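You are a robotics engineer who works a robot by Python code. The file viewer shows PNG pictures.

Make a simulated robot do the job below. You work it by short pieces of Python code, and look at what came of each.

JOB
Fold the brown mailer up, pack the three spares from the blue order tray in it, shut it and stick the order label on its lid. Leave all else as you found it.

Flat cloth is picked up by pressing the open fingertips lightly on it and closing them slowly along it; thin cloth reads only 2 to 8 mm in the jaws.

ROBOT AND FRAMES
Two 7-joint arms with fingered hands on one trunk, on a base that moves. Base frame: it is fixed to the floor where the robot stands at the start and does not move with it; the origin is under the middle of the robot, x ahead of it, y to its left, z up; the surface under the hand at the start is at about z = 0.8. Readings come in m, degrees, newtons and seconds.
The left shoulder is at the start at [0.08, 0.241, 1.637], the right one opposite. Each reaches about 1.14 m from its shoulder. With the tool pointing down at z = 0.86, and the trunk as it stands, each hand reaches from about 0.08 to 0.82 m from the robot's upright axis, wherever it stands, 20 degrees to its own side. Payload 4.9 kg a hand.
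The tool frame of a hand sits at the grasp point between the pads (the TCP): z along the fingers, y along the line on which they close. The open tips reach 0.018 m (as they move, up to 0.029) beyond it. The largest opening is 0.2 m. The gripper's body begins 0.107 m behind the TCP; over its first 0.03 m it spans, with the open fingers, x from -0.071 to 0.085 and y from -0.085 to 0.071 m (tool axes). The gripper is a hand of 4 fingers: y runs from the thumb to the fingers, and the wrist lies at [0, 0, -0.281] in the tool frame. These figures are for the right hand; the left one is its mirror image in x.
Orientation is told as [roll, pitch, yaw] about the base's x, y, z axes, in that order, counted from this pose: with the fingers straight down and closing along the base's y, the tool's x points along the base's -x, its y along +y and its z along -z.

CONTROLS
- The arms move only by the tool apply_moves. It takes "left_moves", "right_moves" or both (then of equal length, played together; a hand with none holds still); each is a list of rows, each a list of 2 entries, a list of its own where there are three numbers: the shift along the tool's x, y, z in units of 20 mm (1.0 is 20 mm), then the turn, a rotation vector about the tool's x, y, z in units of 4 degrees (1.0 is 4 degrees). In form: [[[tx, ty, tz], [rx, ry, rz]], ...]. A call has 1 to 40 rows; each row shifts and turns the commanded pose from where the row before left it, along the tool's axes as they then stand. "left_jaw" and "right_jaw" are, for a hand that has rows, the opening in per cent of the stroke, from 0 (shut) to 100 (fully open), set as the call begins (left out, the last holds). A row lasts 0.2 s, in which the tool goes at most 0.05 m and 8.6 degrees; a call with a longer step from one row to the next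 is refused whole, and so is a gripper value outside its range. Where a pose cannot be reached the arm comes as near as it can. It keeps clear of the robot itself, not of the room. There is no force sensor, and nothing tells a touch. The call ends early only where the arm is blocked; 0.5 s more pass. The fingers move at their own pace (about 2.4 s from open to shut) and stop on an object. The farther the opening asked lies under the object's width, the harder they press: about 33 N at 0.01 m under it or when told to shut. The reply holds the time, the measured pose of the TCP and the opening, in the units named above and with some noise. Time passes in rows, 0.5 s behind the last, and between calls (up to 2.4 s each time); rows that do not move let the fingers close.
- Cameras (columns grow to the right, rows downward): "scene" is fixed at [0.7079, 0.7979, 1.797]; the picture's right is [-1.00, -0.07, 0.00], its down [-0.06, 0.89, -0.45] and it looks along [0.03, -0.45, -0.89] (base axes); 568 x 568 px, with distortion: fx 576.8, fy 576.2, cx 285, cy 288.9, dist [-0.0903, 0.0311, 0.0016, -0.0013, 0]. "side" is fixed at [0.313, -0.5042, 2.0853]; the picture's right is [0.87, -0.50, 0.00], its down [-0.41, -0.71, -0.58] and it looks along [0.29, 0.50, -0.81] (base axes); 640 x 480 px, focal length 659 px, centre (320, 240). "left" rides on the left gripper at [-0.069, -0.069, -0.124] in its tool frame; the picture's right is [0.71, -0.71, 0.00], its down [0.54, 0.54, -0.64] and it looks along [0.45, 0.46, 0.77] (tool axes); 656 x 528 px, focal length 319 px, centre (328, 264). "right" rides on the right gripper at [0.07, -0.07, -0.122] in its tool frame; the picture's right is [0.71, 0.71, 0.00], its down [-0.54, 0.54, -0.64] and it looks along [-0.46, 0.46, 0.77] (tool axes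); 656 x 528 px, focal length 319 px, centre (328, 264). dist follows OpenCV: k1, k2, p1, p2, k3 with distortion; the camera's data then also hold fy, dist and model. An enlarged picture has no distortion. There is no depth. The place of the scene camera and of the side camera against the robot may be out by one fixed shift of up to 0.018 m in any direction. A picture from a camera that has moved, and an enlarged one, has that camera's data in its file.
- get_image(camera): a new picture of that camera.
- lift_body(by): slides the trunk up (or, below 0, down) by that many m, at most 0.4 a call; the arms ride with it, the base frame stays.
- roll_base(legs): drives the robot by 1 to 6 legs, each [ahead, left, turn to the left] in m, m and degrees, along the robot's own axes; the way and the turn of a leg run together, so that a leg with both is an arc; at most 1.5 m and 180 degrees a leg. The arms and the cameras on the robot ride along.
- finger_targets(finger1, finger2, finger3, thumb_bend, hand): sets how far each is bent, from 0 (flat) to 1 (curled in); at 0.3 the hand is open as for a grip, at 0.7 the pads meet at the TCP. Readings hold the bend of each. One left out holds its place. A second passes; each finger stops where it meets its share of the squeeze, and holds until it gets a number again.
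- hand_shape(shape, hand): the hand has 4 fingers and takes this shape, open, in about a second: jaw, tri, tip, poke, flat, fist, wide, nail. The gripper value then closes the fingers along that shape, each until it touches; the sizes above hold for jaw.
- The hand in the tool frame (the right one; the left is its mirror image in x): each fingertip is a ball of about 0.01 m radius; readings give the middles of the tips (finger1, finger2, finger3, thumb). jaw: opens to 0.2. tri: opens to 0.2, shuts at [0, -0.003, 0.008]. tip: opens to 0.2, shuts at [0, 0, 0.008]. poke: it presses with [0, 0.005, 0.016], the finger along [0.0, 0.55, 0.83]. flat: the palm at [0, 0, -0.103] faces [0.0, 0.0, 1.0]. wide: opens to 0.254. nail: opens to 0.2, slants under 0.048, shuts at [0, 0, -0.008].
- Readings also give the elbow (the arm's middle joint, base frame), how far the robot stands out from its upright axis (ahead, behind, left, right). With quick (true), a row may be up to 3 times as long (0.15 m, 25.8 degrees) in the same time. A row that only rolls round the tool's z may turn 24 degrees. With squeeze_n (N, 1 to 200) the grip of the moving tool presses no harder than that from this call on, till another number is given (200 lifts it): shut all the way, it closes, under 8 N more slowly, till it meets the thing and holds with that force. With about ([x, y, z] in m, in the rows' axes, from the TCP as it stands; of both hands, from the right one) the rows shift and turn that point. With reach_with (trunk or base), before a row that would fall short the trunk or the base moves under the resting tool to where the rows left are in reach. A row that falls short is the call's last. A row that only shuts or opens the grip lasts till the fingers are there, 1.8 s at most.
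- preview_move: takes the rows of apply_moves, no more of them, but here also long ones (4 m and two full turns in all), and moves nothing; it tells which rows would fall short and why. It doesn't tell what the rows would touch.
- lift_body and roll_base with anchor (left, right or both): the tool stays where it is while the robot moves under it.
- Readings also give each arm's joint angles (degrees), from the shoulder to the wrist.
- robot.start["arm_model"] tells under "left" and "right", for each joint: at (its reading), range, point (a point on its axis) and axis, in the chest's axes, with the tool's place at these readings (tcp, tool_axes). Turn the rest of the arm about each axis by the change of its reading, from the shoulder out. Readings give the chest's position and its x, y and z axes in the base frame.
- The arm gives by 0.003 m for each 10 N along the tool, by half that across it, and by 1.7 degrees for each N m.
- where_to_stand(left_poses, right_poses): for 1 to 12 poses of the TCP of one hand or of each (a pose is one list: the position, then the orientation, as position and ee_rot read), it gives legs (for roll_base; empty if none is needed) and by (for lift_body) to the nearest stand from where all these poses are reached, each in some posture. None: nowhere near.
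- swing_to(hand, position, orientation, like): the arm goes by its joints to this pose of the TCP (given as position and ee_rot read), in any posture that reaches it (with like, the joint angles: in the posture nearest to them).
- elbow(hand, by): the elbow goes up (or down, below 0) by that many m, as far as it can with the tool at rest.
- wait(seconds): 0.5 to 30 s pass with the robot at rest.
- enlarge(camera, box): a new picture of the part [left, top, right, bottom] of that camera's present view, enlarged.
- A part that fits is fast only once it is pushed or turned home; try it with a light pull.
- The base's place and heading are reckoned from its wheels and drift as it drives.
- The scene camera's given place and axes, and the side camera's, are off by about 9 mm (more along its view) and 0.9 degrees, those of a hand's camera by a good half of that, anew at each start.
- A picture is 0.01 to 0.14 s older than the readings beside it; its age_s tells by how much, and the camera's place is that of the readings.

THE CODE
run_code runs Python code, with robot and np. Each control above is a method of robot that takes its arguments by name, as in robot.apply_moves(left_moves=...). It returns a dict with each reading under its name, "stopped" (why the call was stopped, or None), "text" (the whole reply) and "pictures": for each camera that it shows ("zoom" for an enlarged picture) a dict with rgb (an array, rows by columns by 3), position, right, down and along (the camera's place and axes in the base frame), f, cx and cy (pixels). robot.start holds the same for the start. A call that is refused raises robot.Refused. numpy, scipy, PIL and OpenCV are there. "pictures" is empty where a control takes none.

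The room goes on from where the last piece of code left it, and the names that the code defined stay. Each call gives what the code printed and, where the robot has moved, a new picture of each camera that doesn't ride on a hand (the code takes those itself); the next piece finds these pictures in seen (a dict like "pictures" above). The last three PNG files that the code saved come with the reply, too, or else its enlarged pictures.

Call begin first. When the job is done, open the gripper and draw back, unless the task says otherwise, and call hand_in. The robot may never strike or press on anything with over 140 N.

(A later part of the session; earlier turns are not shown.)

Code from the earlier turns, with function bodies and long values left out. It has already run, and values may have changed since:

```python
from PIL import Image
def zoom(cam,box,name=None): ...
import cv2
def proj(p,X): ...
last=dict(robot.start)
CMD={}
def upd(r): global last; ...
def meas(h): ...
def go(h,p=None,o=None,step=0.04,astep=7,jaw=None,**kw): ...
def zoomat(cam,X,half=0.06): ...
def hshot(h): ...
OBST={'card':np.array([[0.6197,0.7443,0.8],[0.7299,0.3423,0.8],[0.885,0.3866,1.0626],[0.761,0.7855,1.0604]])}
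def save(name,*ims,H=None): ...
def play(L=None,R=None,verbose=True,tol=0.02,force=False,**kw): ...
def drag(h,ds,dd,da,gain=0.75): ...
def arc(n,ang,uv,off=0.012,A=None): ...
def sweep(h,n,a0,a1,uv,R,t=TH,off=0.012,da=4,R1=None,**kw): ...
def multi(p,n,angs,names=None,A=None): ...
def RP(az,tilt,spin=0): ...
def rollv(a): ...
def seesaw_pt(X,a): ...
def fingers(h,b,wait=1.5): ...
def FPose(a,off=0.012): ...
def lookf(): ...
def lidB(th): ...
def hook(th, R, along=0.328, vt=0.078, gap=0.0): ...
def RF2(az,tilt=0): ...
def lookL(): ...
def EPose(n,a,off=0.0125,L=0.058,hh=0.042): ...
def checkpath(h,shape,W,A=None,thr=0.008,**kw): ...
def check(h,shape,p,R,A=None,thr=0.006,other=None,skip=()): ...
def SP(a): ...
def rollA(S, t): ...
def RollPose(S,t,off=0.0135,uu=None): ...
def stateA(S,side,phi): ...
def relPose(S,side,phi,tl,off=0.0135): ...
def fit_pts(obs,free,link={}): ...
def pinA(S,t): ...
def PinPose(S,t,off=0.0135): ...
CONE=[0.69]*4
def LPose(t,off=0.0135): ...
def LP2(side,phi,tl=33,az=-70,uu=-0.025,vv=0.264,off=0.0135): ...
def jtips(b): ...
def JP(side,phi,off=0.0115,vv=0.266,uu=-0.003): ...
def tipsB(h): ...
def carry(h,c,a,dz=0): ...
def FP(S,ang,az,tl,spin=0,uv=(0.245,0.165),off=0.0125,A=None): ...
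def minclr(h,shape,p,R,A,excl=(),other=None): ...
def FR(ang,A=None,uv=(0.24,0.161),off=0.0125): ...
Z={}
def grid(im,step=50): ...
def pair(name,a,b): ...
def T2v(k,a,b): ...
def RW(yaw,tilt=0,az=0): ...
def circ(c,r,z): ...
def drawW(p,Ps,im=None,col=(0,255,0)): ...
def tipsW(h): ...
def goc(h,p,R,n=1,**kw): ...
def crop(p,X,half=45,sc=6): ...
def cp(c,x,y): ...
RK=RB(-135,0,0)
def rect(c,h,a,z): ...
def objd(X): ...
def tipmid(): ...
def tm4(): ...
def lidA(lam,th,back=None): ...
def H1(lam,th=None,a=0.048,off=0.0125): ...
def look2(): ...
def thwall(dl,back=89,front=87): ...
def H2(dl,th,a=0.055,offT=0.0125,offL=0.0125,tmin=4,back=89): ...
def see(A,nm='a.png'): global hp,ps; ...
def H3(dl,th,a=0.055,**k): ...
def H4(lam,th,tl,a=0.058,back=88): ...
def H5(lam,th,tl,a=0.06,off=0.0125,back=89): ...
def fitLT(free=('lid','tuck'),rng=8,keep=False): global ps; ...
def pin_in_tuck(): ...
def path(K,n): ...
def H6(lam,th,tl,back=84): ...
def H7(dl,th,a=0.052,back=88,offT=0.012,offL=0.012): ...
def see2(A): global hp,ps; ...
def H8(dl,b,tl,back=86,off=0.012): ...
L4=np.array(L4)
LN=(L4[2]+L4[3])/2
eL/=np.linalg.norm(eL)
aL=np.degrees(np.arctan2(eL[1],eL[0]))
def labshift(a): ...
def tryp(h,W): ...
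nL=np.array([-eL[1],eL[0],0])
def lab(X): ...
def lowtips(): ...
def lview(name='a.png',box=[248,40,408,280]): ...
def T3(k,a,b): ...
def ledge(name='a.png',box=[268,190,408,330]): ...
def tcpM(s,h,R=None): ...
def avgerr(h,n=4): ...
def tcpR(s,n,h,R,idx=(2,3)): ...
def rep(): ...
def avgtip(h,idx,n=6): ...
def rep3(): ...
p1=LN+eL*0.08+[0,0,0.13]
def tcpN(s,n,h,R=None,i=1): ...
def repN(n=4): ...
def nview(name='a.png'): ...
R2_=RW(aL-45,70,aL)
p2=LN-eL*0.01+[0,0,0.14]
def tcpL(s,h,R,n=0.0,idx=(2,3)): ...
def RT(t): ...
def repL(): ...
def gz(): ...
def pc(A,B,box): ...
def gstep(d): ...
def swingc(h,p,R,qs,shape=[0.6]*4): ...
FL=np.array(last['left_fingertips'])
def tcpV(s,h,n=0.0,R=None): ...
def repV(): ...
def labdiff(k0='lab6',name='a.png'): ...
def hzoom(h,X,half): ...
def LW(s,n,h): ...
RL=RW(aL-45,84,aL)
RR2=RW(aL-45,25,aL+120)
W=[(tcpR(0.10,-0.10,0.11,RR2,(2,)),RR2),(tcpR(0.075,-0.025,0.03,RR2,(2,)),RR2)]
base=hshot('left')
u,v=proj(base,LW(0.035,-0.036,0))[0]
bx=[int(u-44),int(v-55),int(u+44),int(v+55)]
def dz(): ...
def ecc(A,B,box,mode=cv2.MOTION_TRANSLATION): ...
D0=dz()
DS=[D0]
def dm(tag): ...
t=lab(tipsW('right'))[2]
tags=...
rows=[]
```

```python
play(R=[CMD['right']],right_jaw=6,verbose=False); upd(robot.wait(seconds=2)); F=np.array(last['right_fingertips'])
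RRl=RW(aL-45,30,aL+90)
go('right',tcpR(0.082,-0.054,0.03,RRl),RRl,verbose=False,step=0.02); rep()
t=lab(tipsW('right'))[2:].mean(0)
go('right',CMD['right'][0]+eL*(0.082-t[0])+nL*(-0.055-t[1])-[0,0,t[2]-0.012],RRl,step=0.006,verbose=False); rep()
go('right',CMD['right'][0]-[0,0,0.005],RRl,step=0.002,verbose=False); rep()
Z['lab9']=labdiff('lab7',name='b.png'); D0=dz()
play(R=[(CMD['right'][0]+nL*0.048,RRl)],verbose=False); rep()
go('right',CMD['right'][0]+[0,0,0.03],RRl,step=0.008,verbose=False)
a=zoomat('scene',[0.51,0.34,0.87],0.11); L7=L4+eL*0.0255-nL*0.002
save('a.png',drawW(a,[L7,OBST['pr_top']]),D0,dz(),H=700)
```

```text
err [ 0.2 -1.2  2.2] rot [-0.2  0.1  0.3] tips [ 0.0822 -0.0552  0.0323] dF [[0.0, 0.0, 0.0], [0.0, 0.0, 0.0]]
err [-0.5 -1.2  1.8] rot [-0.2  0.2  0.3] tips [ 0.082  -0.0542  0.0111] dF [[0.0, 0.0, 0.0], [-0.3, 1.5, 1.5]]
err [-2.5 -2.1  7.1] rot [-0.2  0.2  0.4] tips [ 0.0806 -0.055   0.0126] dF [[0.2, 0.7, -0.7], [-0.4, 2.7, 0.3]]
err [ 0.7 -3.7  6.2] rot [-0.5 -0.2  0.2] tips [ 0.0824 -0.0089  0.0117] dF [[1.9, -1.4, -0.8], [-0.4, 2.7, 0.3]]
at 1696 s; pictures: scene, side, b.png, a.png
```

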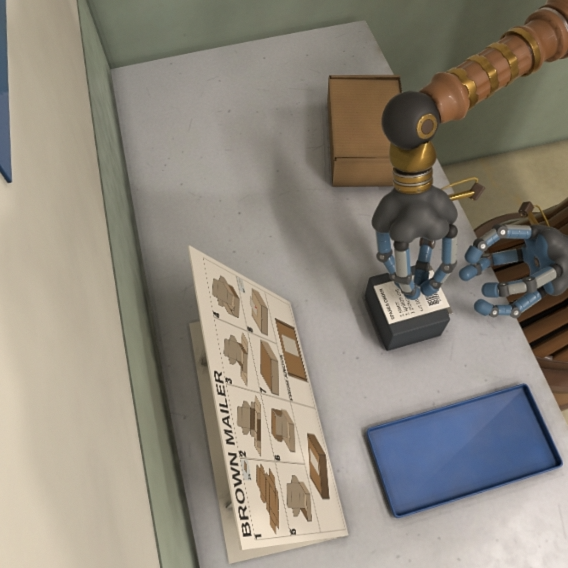

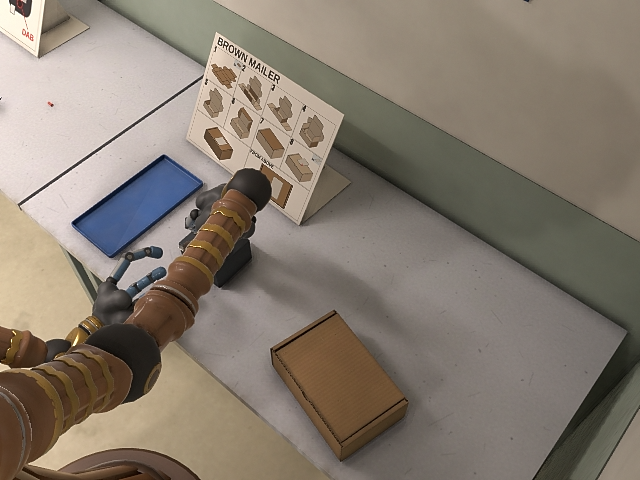

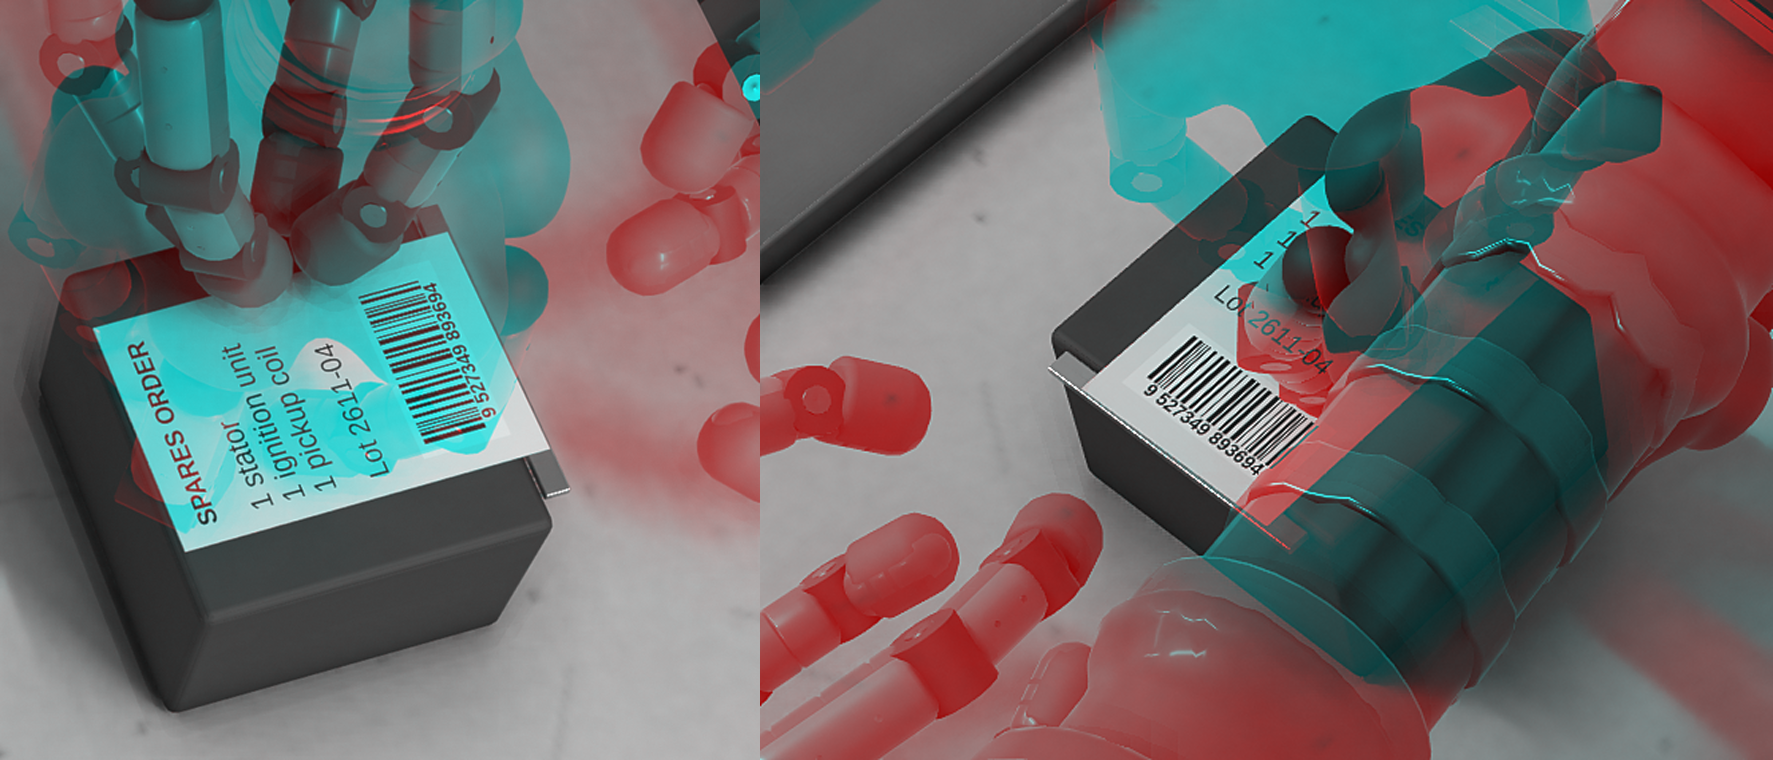

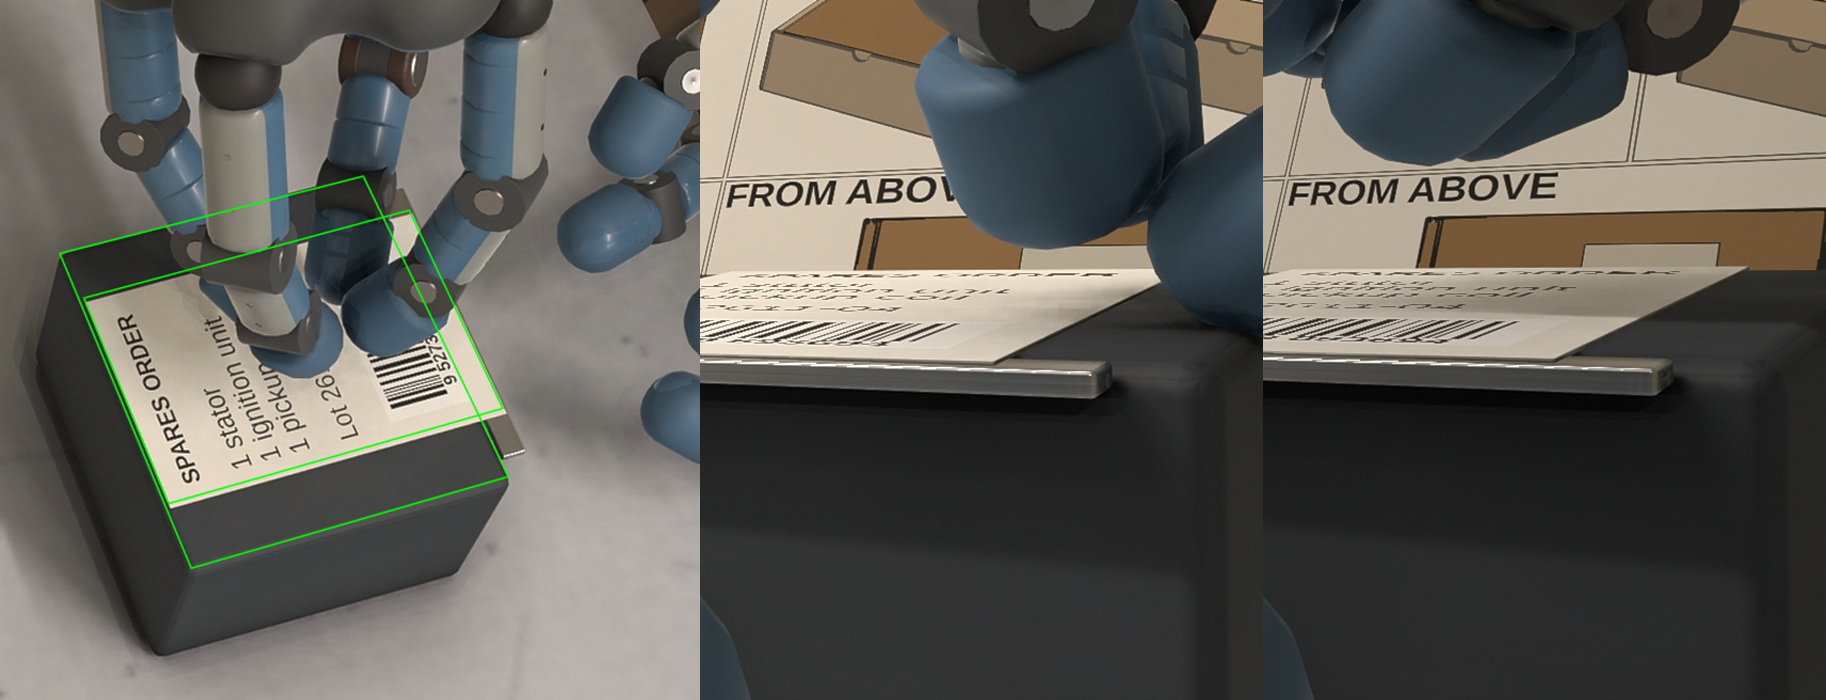

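```python
def strip(DS,tags,name='a.png'):
    rows=[]
    for D,tg in zip(DS,tags):
        d=ecc(DS[0],D,(345,352,395,382))
        if np.isnan(d).any(): d=np.zeros(2)
        M=np.float32([[4,0,-4*(190+d[0])],[0,4,-4*(315+d[1])]])
        im=cv2.warpAffine(D,M,(860,170),flags=cv2.INTER_CUBIC)
        cv2.line(im,(XC,0),(XC,170),(0,255,0),1); cv2.putText(im,'%s %s'%(tg,d),(10,160),0,0.6,(255,255,0),1); rows.append(im)
    if len(rows)%2: rows.append(rows[0]*0)
    n=len(rows)//2; Image.fromarray(np.hstack([np.vstack(rows[:n]),np.vstack(rows[n:])])).save(name)
XC=330
go('right',tcpR(0.072,-0.054,0.035,RRl),RRl,verbose=False,step=0.02)
t=lab(tipsW('right'))[2:].mean(0)
go('right',CMD['right'][0]+eL*(0.072-t[0])+nL*(-0.051-t[1])-[0,0,t[2]-0.012],RRl,step=0.006,verbose=False); rep()
DS=[dz()]; tags=['ref']
go('right',CMD['right'][0]-[0,0,0.010]+nL*0.003,RRl,step=0.002,verbose=False); rep(); DS.append(dz()); tags.append('load')
for k in range(10):
    go('right',CMD['right'][0]+nL*0.0016,RRl,verbose=False); rep(); DS.append(dz()); tags.append('p%d'%k)
go('right',CMD['right'][0]+[0,0,0.012]-nL*0.006,RRl,step=0.003,verbose=False); go('right',CMD['right'][0]+[0,0,0.02],RRl,step=0.008,verbose=False); DS.append(dz()); tags.append('off')
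strip(DS,tags)
```

```text
err [-1.1 -1.4  2.2] rot [-0.1  0.2  0.2] tips [ 0.0718 -0.0512  0.0126] dF [[0.7, -0.1, -0.3], [-0.2, 0.0, 2.1]]
err [-2.7 -2.9  9.4] rot [-0.4  0.5  0.1] tips [ 0.0706 -0.0498  0.0118] dF [[1.0, -0.4, -1.4], [0.2, 2.2, -0.3]]
err [-0.9 -6.4  9.7] rot [-0.7  0.3  0.1] tips [ 0.0726 -0.0514  0.0114] dF [[0.6, 0.0, 0.0], [0.2, 2.2, -0.3]]
err [-0.8 -6.3  9.4] rot [-0.8  0.2  0.3] tips [ 0.0724 -0.0508  0.0102] dF [[-0.1, -1.0, -0.3], [-0.7, 0.8, 0.7]]
err [-1.9 -7.  11. ] rot [-0.8  0.3  0.3] tips [ 0.0714 -0.0499  0.0118] dF [[-0.1, -1.0, -0.3], [-0.7, 0.8, 0.7]]
err [ 0.8 -8.2 11.6] rot [-1.   0.1  0.3] tips [ 0.0746 -0.0493  0.0113] dF [[-1.6, -0.5, 0.7], [-0.5, 0.6, 1.7]]
err [ 0.4 -7.9 11.1] rot [-1.   0.1  0.3] tips [ 0.0739 -0.0468  0.0114] dF [[-0.6, 0.8, 1.2], [0.2, 0.0, 0.9]]
err [ 1.3 -7.8 10.7] rot [-0.9  0.   0.2] tips [ 0.0758 -0.045   0.0117] dF [[-0.6, 0.5, 0.2], [-0.4, 2.1, 0.8]]
err [ 1.5 -8.1  9.8] rot [-0.9  0.   0.2] tips [ 0.0759 -0.0437  0.0108] dF [[-0.6, 0.5, 0.2], [-0.4, 2.1, 0.8]]
err [ 1.4 -7.5  9.9] rot [-0.8 -0.   0.1] tips [ 0.0749 -0.0409  0.0108] dF [[1.3, -0.1, 0.8], [-0.4, 2.1, 0.8]]
err [ 1.7 -5.3 11.2] rot [-0.8 -0.   0.3] tips [ 0.0758 -0.0374  0.0126] dF [[0.4, 0.6, -0.4], [-0.4, 2.1, 0.8]]
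err [ 1.8 -6.8 11.2] rot [-0.8 -0.   0.3] tips [ 0.0752 -0.0377  0.0128] dF [[1.1, -0.7, -0.9], [-0.4, 2.1, 0.8]]
at 1708 s; pictures: scene, side, a.png
```

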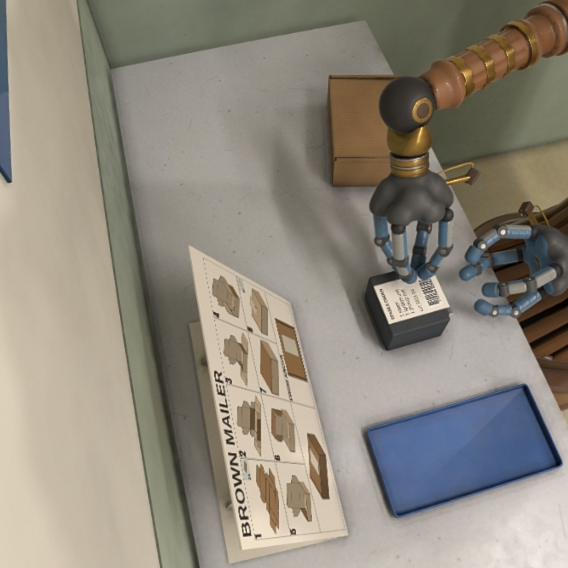

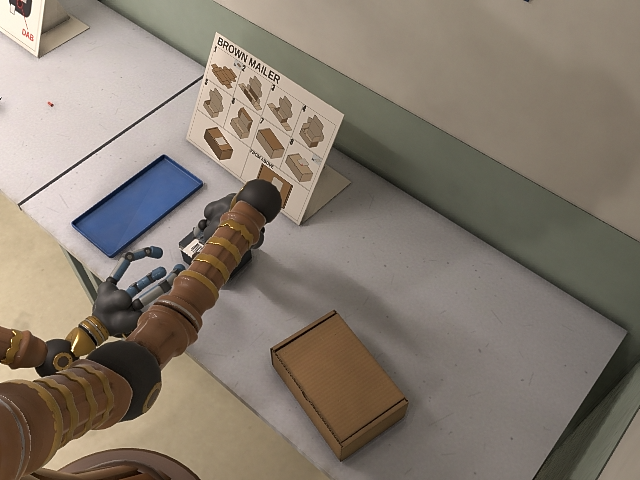

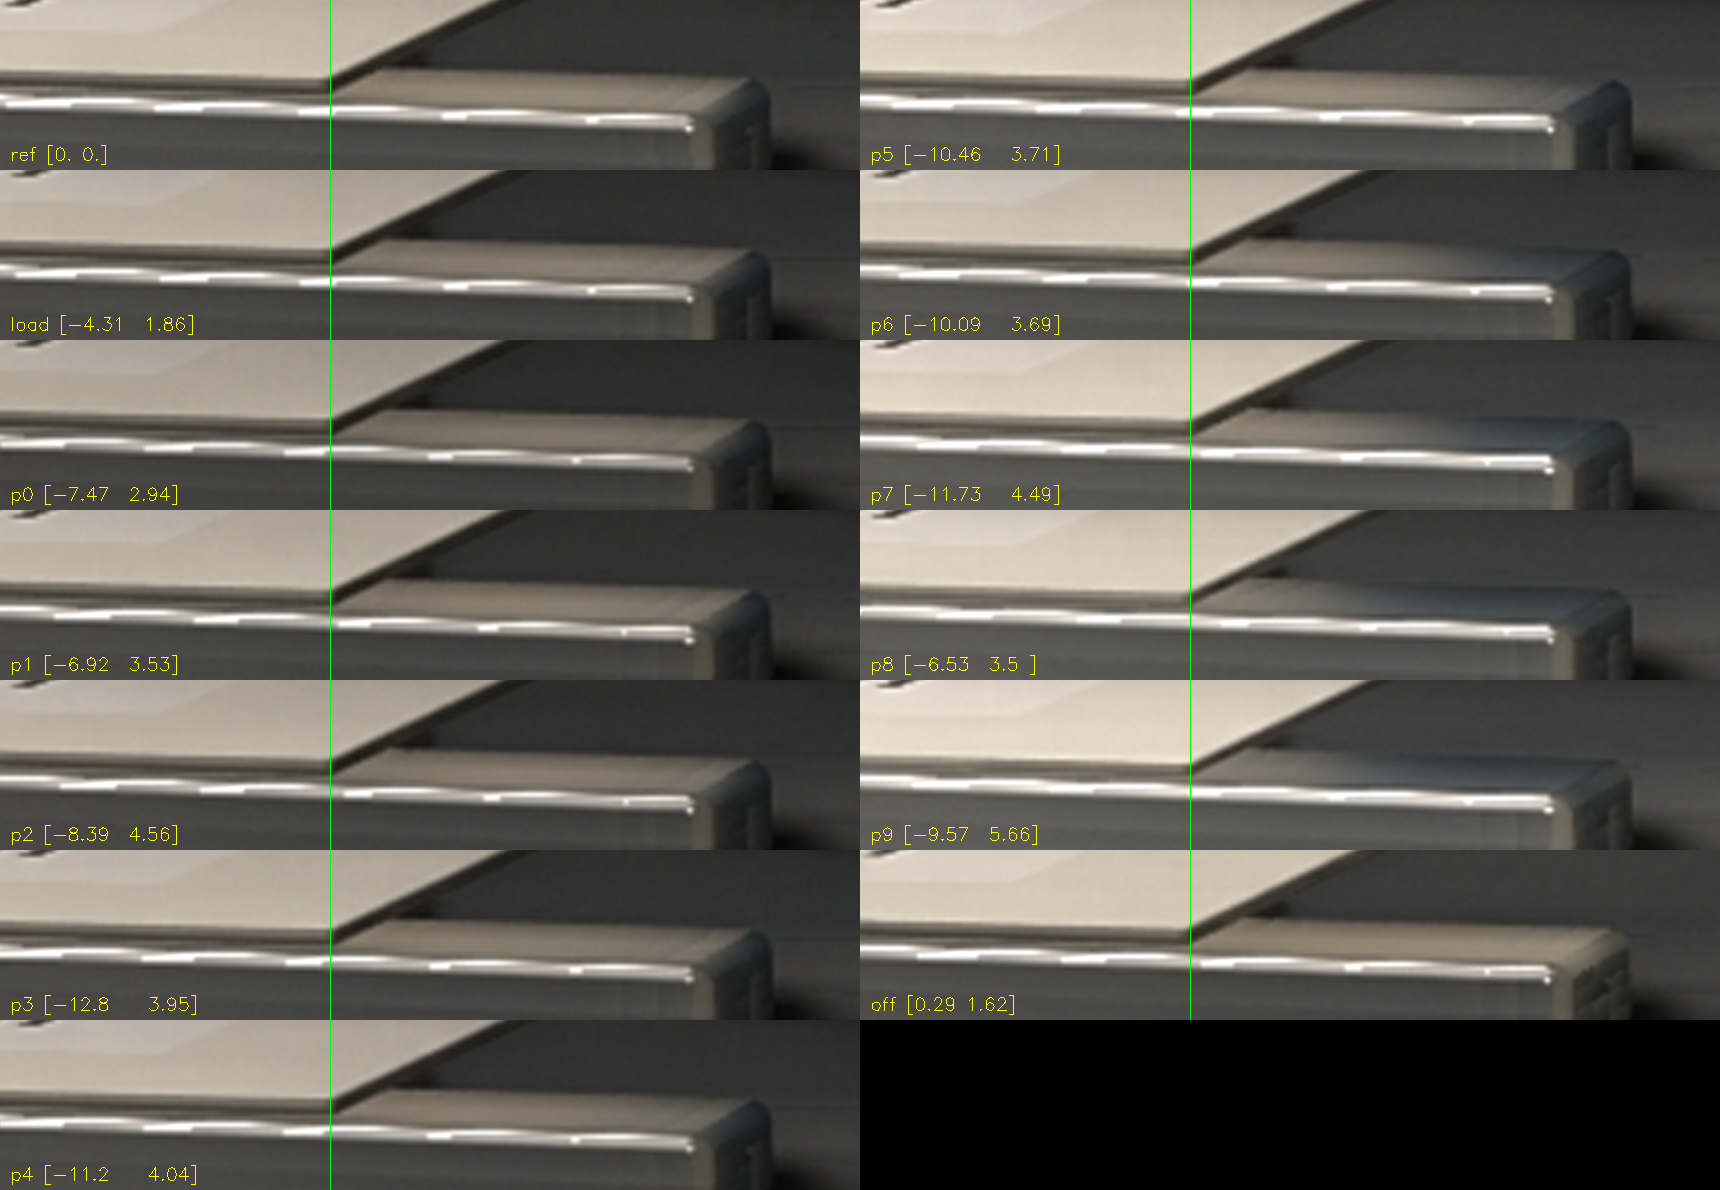

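```python
Image.fromarray(cv2.resize(np.vstack([np.hstack([DS[i][200:400] for i in (1,7)]),np.hstack([DS[i][200:400] for i in (9,11)])]),None,fx=1.75,fy=1.75,interpolation=cv2.INTER_CUBIC)).save('a.png')
```

```text
at 1708 s; pictures: a.png
```

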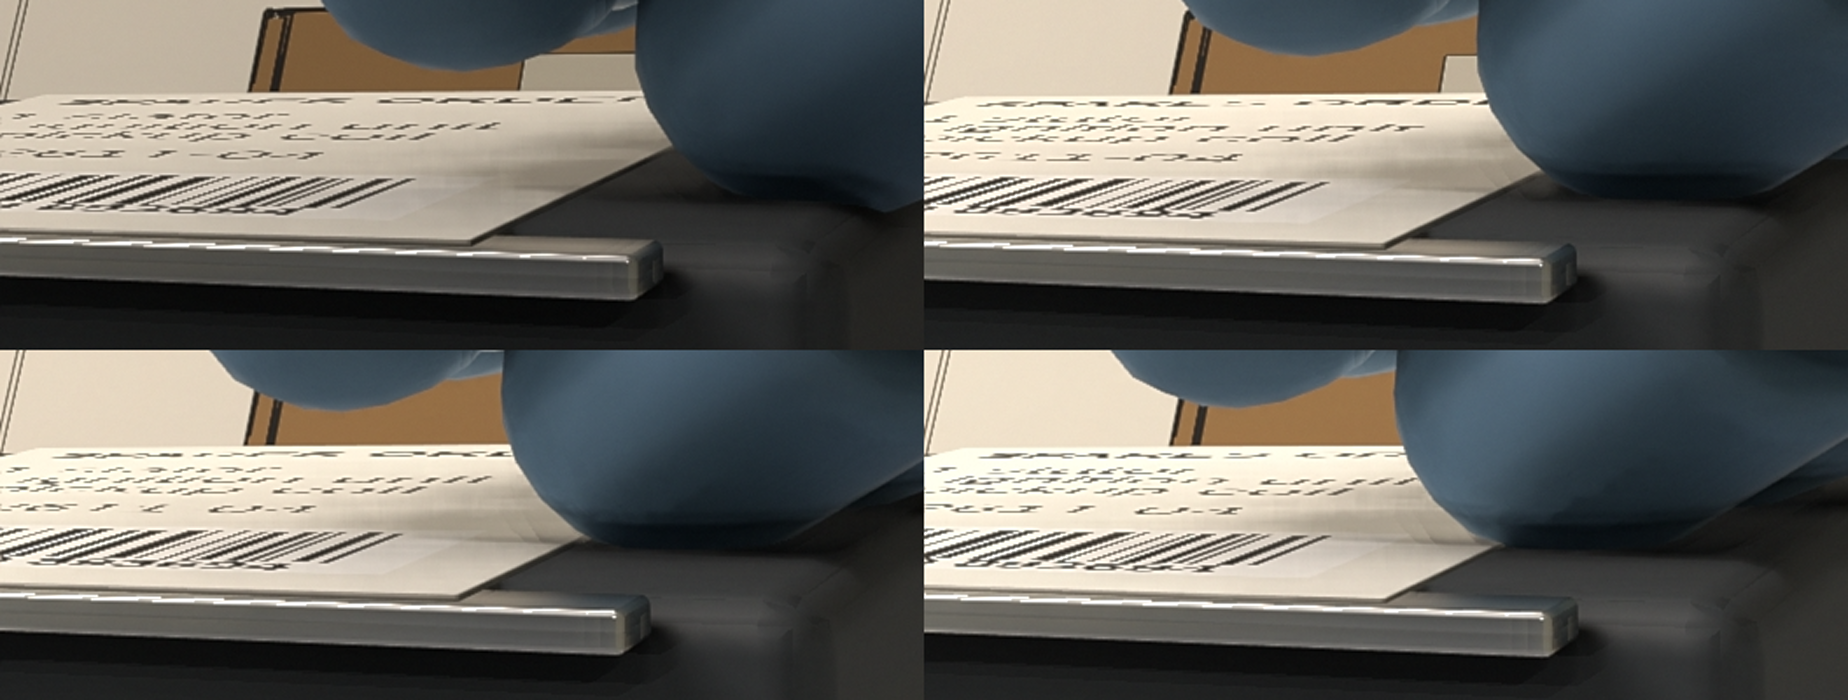

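```python
go('right',tcpR(0.072,-0.045,0.025,RRl),RRl,verbose=False,step=0.02)
t=lab(tipsW('right'))[2:].mean(0)
go('right',CMD['right'][0]+eL*(0.070-t[0])+nL*(-0.044-t[1])-[0,0,t[2]-0.012],RRl,step=0.006,verbose=False); rep()
DS=[dz()]; tags=['ref']
go('right',CMD['right'][0]-[0,0,0.011]+nL*0.008,RRl,step=0.002,verbose=False); rep(); DS.append(dz()); tags.append('load')
for k in range(11):
    go('right',CMD['right'][0]+nL*0.0013,RRl,verbose=False); rep(); DS.append(dz()); tags.append('p%d'%k)
go('right',CMD['right'][0]+[0,0,0.013]-nL*0.007,RRl,step=0.003,verbose=False); go('right',CMD['right'][0]+[0,0,0.02],RRl,step=0.008,verbose=False); DS.append(dz()); tags.append('off')
strip(DS,tags)
Image.fromarray(cv2.resize(np.vstack([np.hstack([DS[i][200:400] for i in (5,8)]),np.hstack([DS[i][200:400] for i in (10,12)])]),None,fx=1.75,fy=1.75,interpolation=cv2.INTER_CUBIC)).save('b.png')
```

```text
err [-1.7 -2.2  2.1] rot [-0.2 -0.   0.2] tips [ 0.0686 -0.0458  0.0124] dF [[1.1, -0.7, -0.9], [0.2, 1.9, 0.6]]
err [ 0.1 -8.8 11. ] rot [-0.8  0.1  0.2] tips [ 0.0715 -0.044   0.0113] dF [[1.3, 1.0, -1.7], [-0.4, 3.4, 0.3]]
err [-0.2 -8.6 12.1] rot [-0.9  0.1  0.2] tips [ 0.0708 -0.043   0.0115] dF [[0.4, -0.4, -0.4], [-0.4, 2.9, 0.1]]
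err [ 0.1 -9.6 12.6] rot [-0.9 -0.1  0.1] tips [ 0.07   -0.0432  0.0112] dF [[0.7, -1.5, -0.3], [-0.3, 1.2, 1.0]]
err [ 1.  -9.6 12.2] rot [-1.  -0.2  0. ] tips [ 0.0708 -0.0422  0.0107] dF [[0.5, -1.5, -0.4], [0.0, 0.5, 0.9]]
err [ 1.7 -9.6 13.2] rot [-1.  -0.2  0. ] tips [ 0.0714 -0.0408  0.0118] dF [[0.5, -1.5, -0.4], [0.0, 0.5, 0.9]]
err [  1.7 -11.1  13. ] rot [-1.  -0.2  0. ] tips [ 0.072  -0.0412  0.0119] dF [[-0.3, -0.5, -1.1], [0.0, 0.5, 0.9]]
err [  1.8 -12.3  13.1] rot [-1.  -0.2 -0.2] tips [ 0.0724 -0.0411  0.0115] dF [[-0.8, -0.3, -0.1], [0.0, 0.5, 0.9]]
err [  1.7 -11.7  12.9] rot [-1.2 -0.2  0. ] tips [ 0.073  -0.0388  0.012 ] dF [[-1.0, 0.7, -1.0], [-0.1, 1.5, 0.9]]
err [ 3.5 -6.1 12.8] rot [-0.9 -0.2  0.1] tips [ 0.075  -0.0312  0.012 ] dF [[-0.4, 1.7, -0.7], [-0.1, 1.5, 0.9]]
err [ 3.3 -7.1 12.5] rot [-0.6 -0.2  0.1] tips [ 0.0744 -0.0306  0.0121] dF [[0.8, 1.1, 0.1], [0.1, 2.0, -0.3]]
err [ 3.1 -9.4 11.7] rot [-0.6 -0.3  0.1] tips [ 0.0733 -0.0322  0.0106] dF [[0.8, -0.9, 0.6], [-0.1, 1.5, -0.2]]
err [ 2.9 -9.5 13. ] rot [-0.8 -0.2 -0. ] tips [ 0.0739 -0.0316  0.0112] dF [[-1.0, -0.7, -0.2], [-0.4, 1.6, 1.3]]
at 1721 s; pictures: scene, side, a.png, b.png
```

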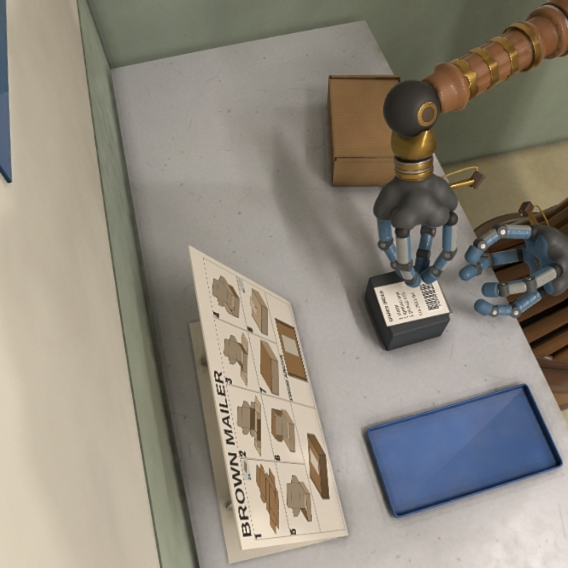

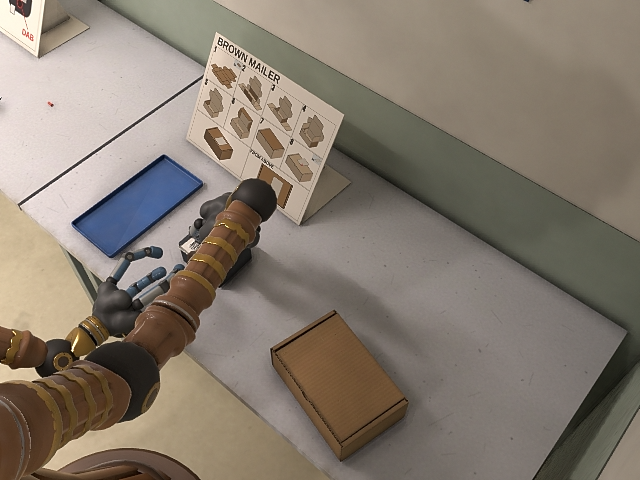

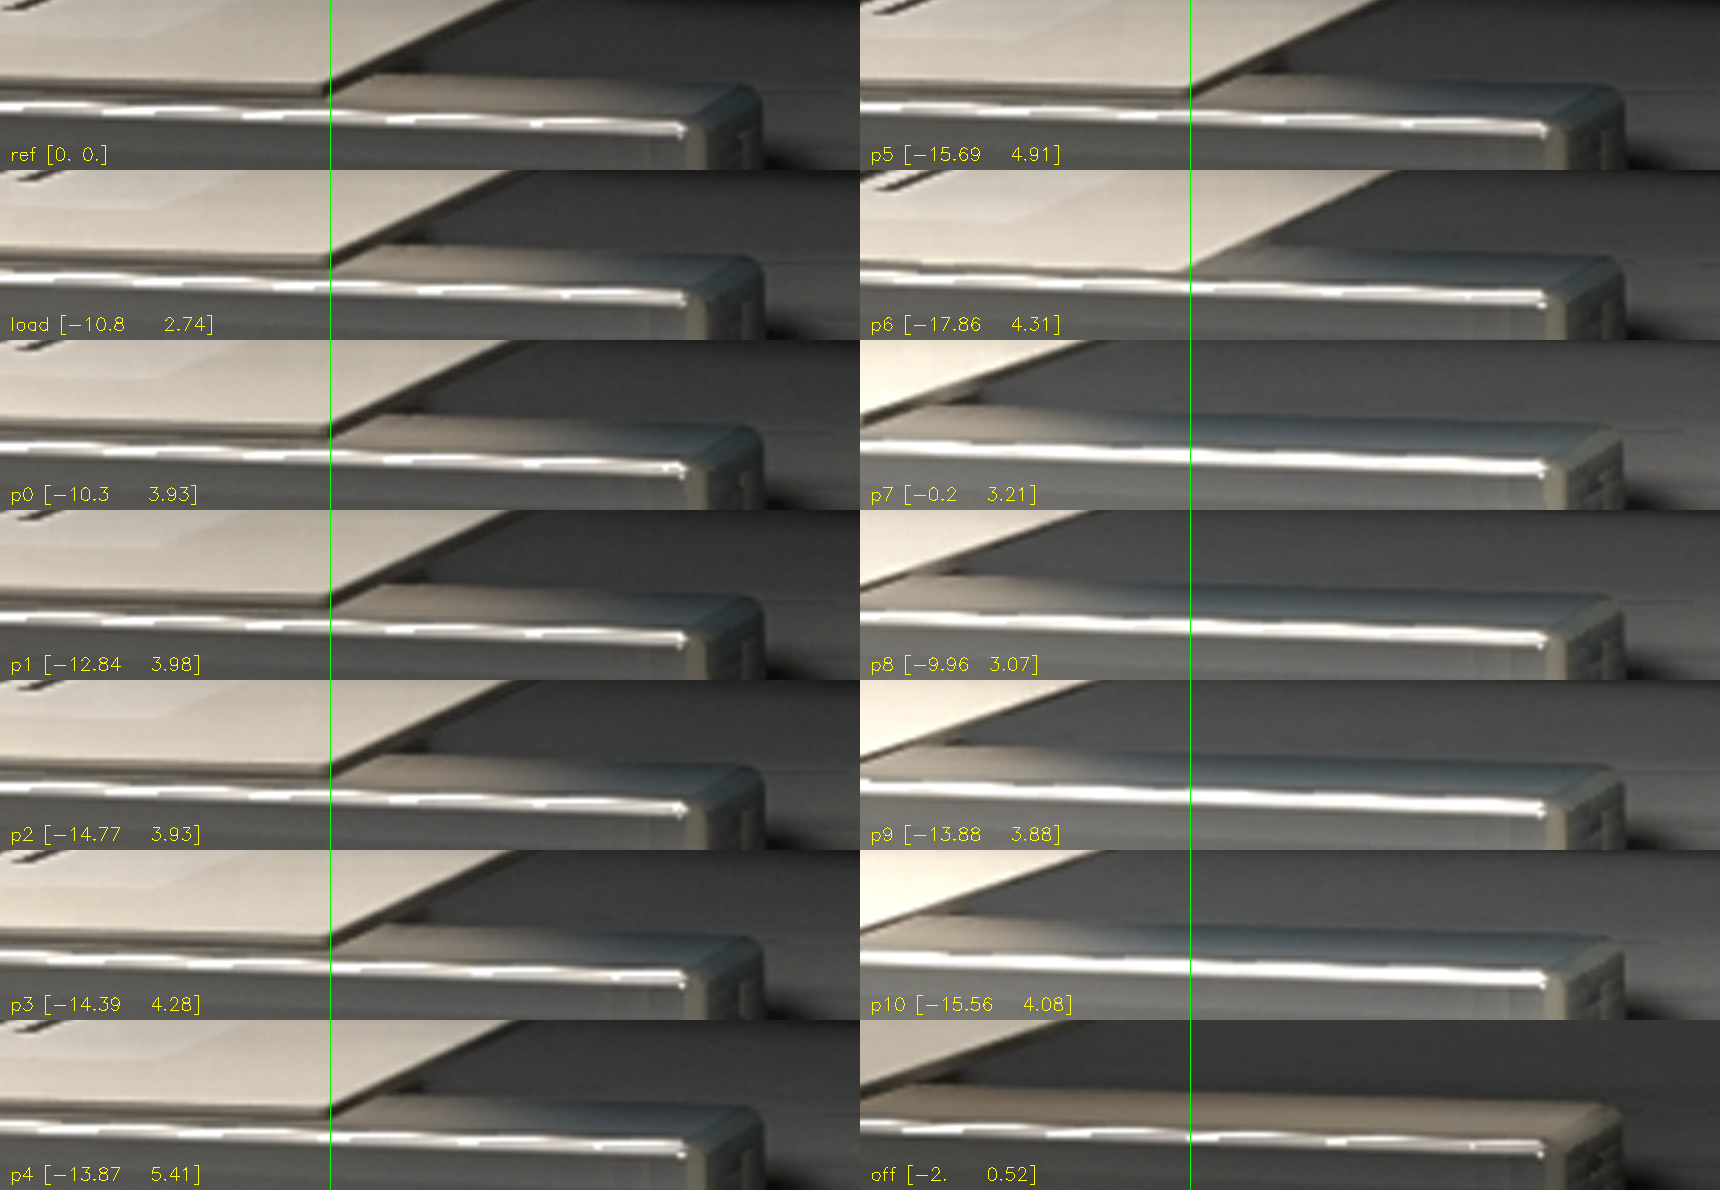

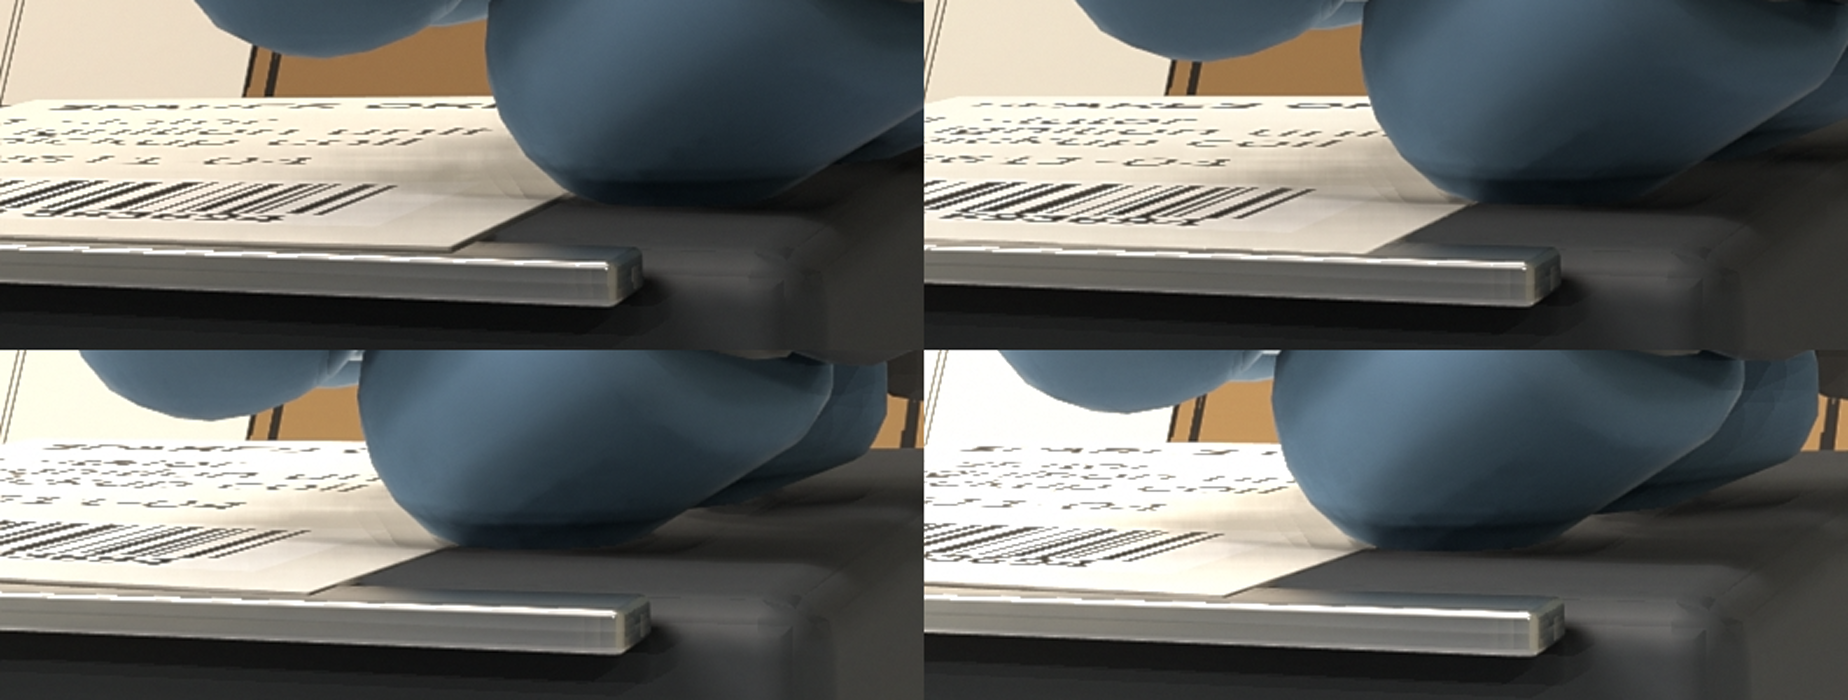

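```python
go('right',CMD['right'][0]+[0,0,0.03]-nL*0.10,RRl,verbose=False); go('right',CMD['right'][0]+[0,0,0.06]-nL*0.12,RRl,verbose=False)
def labelpose(show=True):
    a=zoomat('scene',[0.50,0.34,0.87],0.12); b=zoomat('side',[0.50,0.34,0.87],0.12); out=[]
    o=[]
    for p in (a,b):
        ss=np.arange(0.17,-0.04,-0.0003); nn=np.arange(0.09,-0.09,-0.0003); Sg,Ng=np.meshgrid(ss,nn,indexing='ij')
        X=LN+Sg.reshape(-1,1)*eL+Ng.reshape(-1,1)*nL+[0,0,-0.0007]
        uv=proj(p,X).reshape(*Sg.shape,2).astype(np.float32); im=cv2.remap(p['rgb'],uv[...,0],uv[...,1],cv2.INTER_CUBIC)
        for s in np.arange(-0.02,0.17,0.02): y=int((0.17-s)/0.0003); cv2.line(im,(0,y),(12,y),(0,255,0),1); cv2.putText(im,'%d'%round(s*1000),(14,y+4),0,0.4,(0,255,0),1)
        for n in np.arange(-0.08,0.09,0.02): x=int((0.09-n)/0.0003); cv2.line(im,(x,0),(x,12),(0,255,0),1); cv2.putText(im,'%d'%round(n*1000),(x-8,26),0,0.4,(0,255,0),1)
        o.append(im)
    save('a.png',*o); return a,b
def px2sn(x,y): return np.array([0.17-y*0.0003,0.09-(x%600)*0.0003]).round(4)
Z['lab10']=labelpose()
```

```text
at 1723 s; pictures: scene, side, a.png
```

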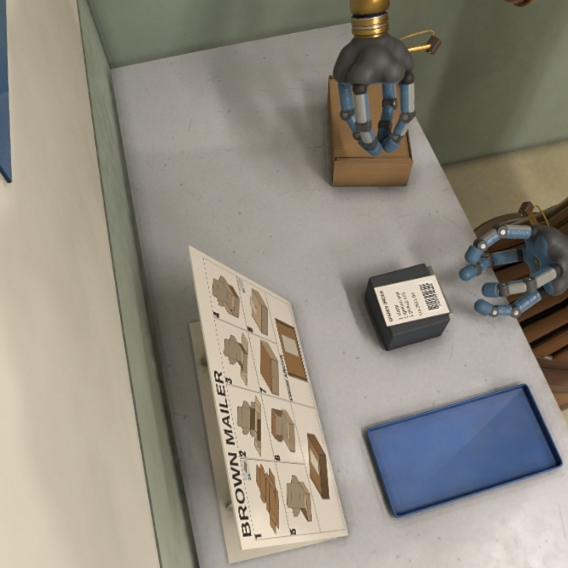

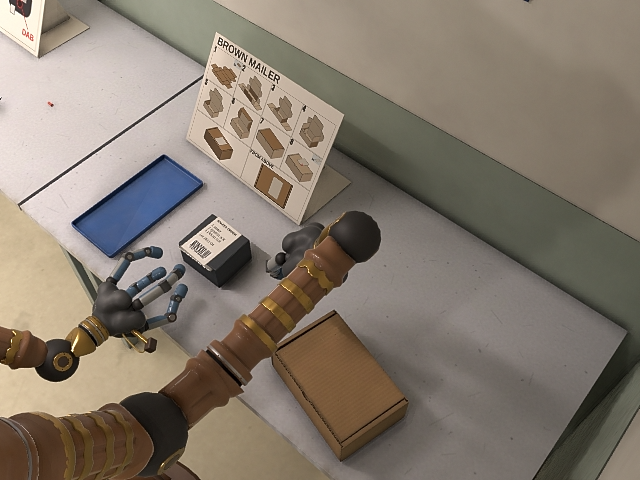

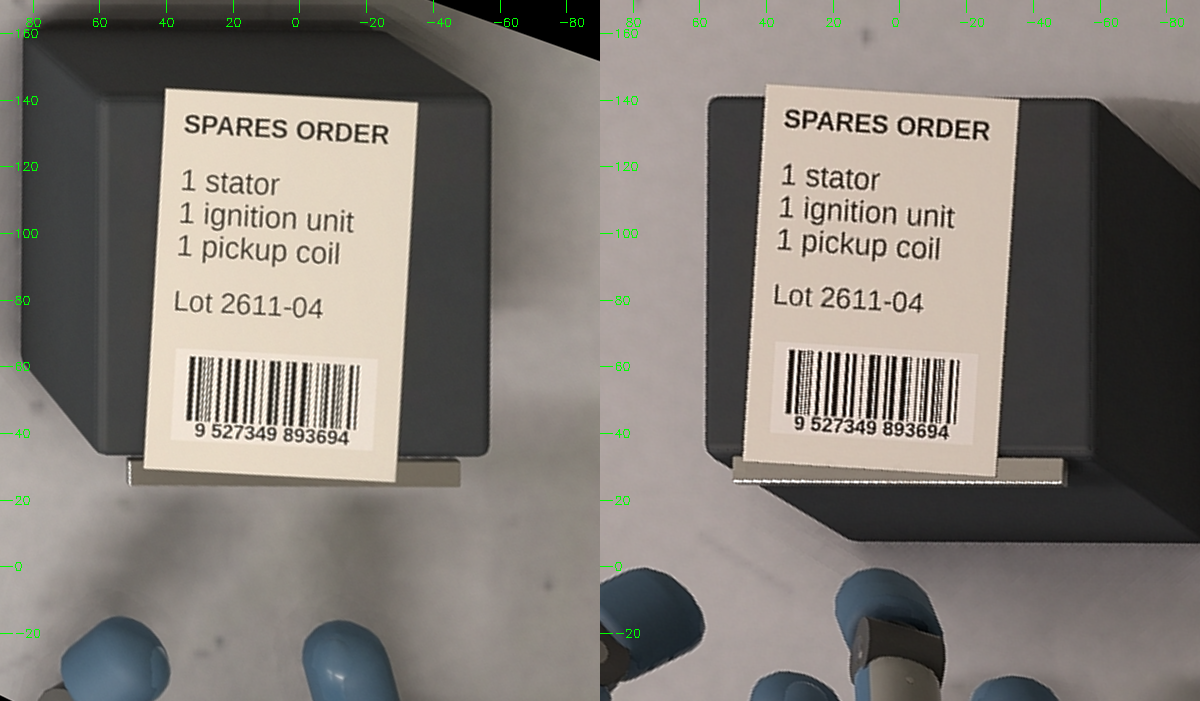

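```python
go('right',tcpR(0.119,-0.08,0.08,RRl),RRl,verbose=False); go('right',tcpR(0.119,-0.043,0.025,RRl),RRl,verbose=False,step=0.02)
t=lab(tipsW('right'))[2:].mean(0)
go('right',CMD['right'][0]+eL*(0.120-t[0])+nL*(-0.041-t[1])-[0,0,t[2]-0.012],RRl,step=0.006,verbose=False); rep()
go('right',CMD['right'][0]-[0,0,0.0115]+nL*0.006-eL*0.002,RRl,step=0.002,verbose=False); rep()
d=-0.77*eL+0.64*nL
play(R=[(CMD['right'][0]+d*0.045,RRl)],verbose=False,tol=0.04); rep()
go('right',CMD['right'][0]+[0,0,0.014]-d*0.007,RRl,step=0.004,verbose=False); go('right',CMD['right'][0]+[0,0,0.03],RRl,step=0.01,verbose=False)
go('right',CMD['right'][0]+[0,0,0.03]-nL*0.10,RRl,verbose=False); go('right',CMD['right'][0]+[0,0,0.05]-nL*0.14,RRl,verbose=False)
Z['lab11']=labelpose()
```

```text
err [-0.4 -2.6  1.7] rot [-0.   0.2  0.2] tips [ 0.1196 -0.0408  0.0116] dF [[-0.4, 0.1, -0.3], [-0.4, 0.2, 0.4]]
err [ 0.9 -6.  12.7] rot [-0.6  0.1  0.1] tips [ 0.119  -0.0374  0.0131] dF [[1.3, -0.6, -1.7], [0.1, 3.9, -0.6]]
err [ 1.3 -0.6 11.7] rot [ 0.1 -0.6  0. ] tips [ 0.0854 -0.0026  0.0125] dF [[2.1, 0.4, -1.2], [-0.2, 4.3, -1.2]]
at 1734 s; pictures: scene, side, a.png
```

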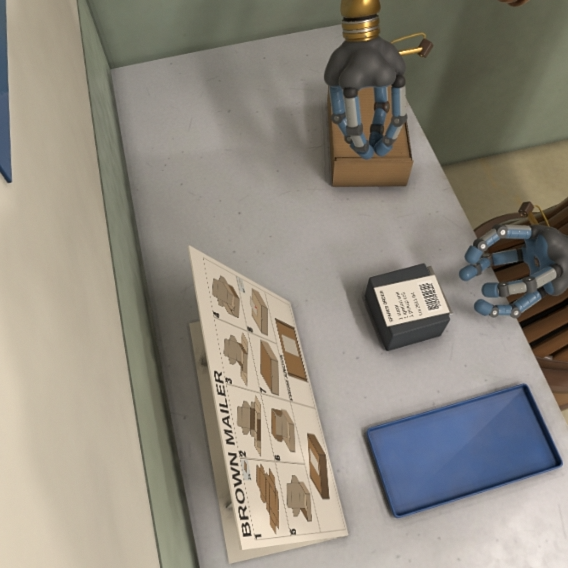

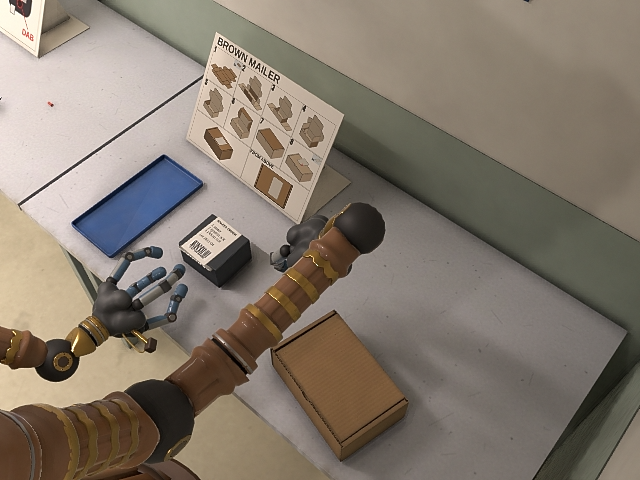

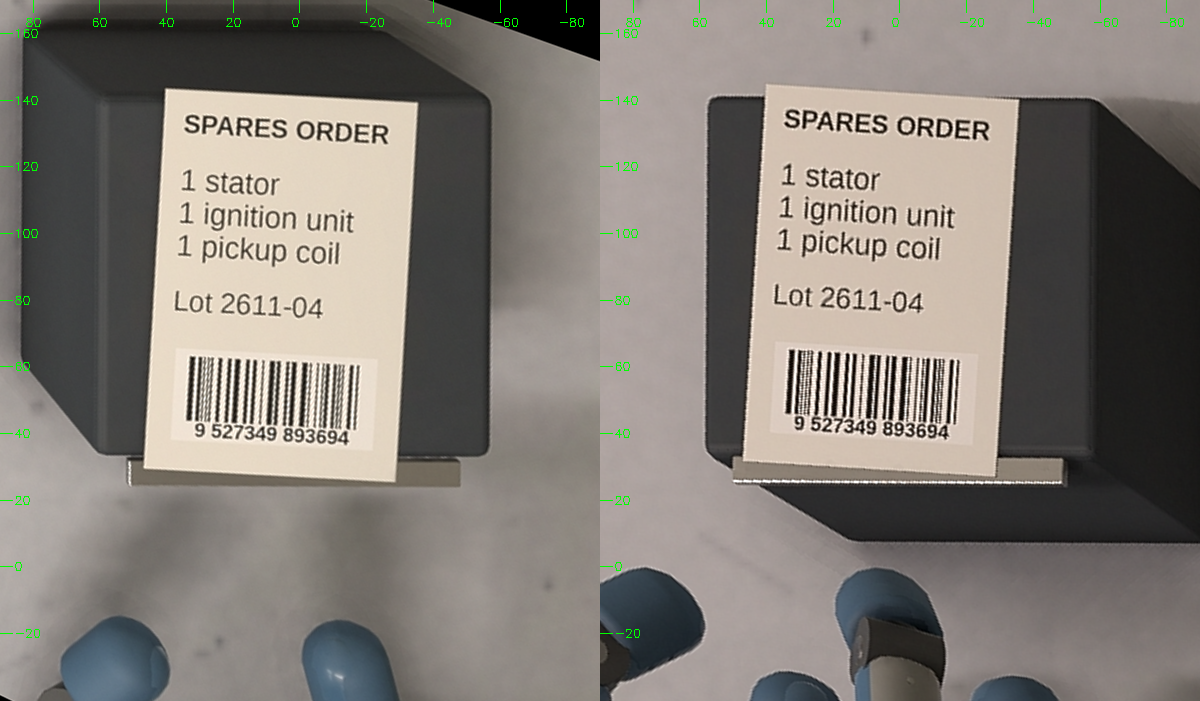

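```python
go('right',[0.54,-0.18,1.02],RW(-30,20,40),verbose=False)
go('left',LW(-0.045,0.01,0.07),RL,verbose=False); go('left',p2,R2_,verbose=False,jaw=6)
swingc('left',p1,RW(aL-45,20,aL),[9,-10,2,119,-3,-90,54])
upd(robot.wait(seconds=1)); FL=np.array(last['left_fingertips']); print(FL)
RK=RW(aL-45,22,aL+180)
def tcpK(s,n,h,R=None,idx=(0,1)):
    R=RK if R is None else R
    return LW(s,n,h)-R@FL[list(idx)].mean(0)
W=[(LW(0.13,0.01,0.075),RW(aL-45,0,aL)),(tcpK(0.165,0.022,0.035),RK),(tcpK(0.16,0.022,0.0),RK)]
checkpath('left',[0.675]*4,W,thr=0.015); tryp('left',W+[(tcpK(0.16,0.022,0.03),RK),(tcpK(0.10,0.0,0.01),RK)])
```

```text
ik [  9. -10.   2. 119.  -3. -90.  54.] 0.0
Traceback (most recent call last):
  File "code234", line 3, in <module>
    swingc('left',p1,RW(aL-45,20,aL),[9,-10,2,119,-3,-90,54])
    ~~~~~~^^^^^^^^^^^^^^^^^^^^^^^^^^^^^^^^^^^^^^^^^^^^^^^^^^^
  File "code223", line 7, in swingc
    swing(h,p,R,qT)
    ~~~~~^^^^^^^^^^
  File "code14", line 9, in swing
    r=upd(robot.swing_to(hand=h,position=list(map(float,p)),orientation=list(map(float,R2rpy(R))),like=list(map(float,q)))); CMD[h]=(np.array(p,float),R)
          ~~~~~~~~~~~~~~^^^^^^^^^^^^^^^^^^^^^^^^^^^^^^^^^^^^^^^^^^^^^^^^^^^^^^^^^^^^^^^^^^^^^^^^^^^^^^^^^^^^^^^^^^^^^^^^^^
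Refused: it found no way there; nothing moved
at 1739 s; pictures: scene, side
```

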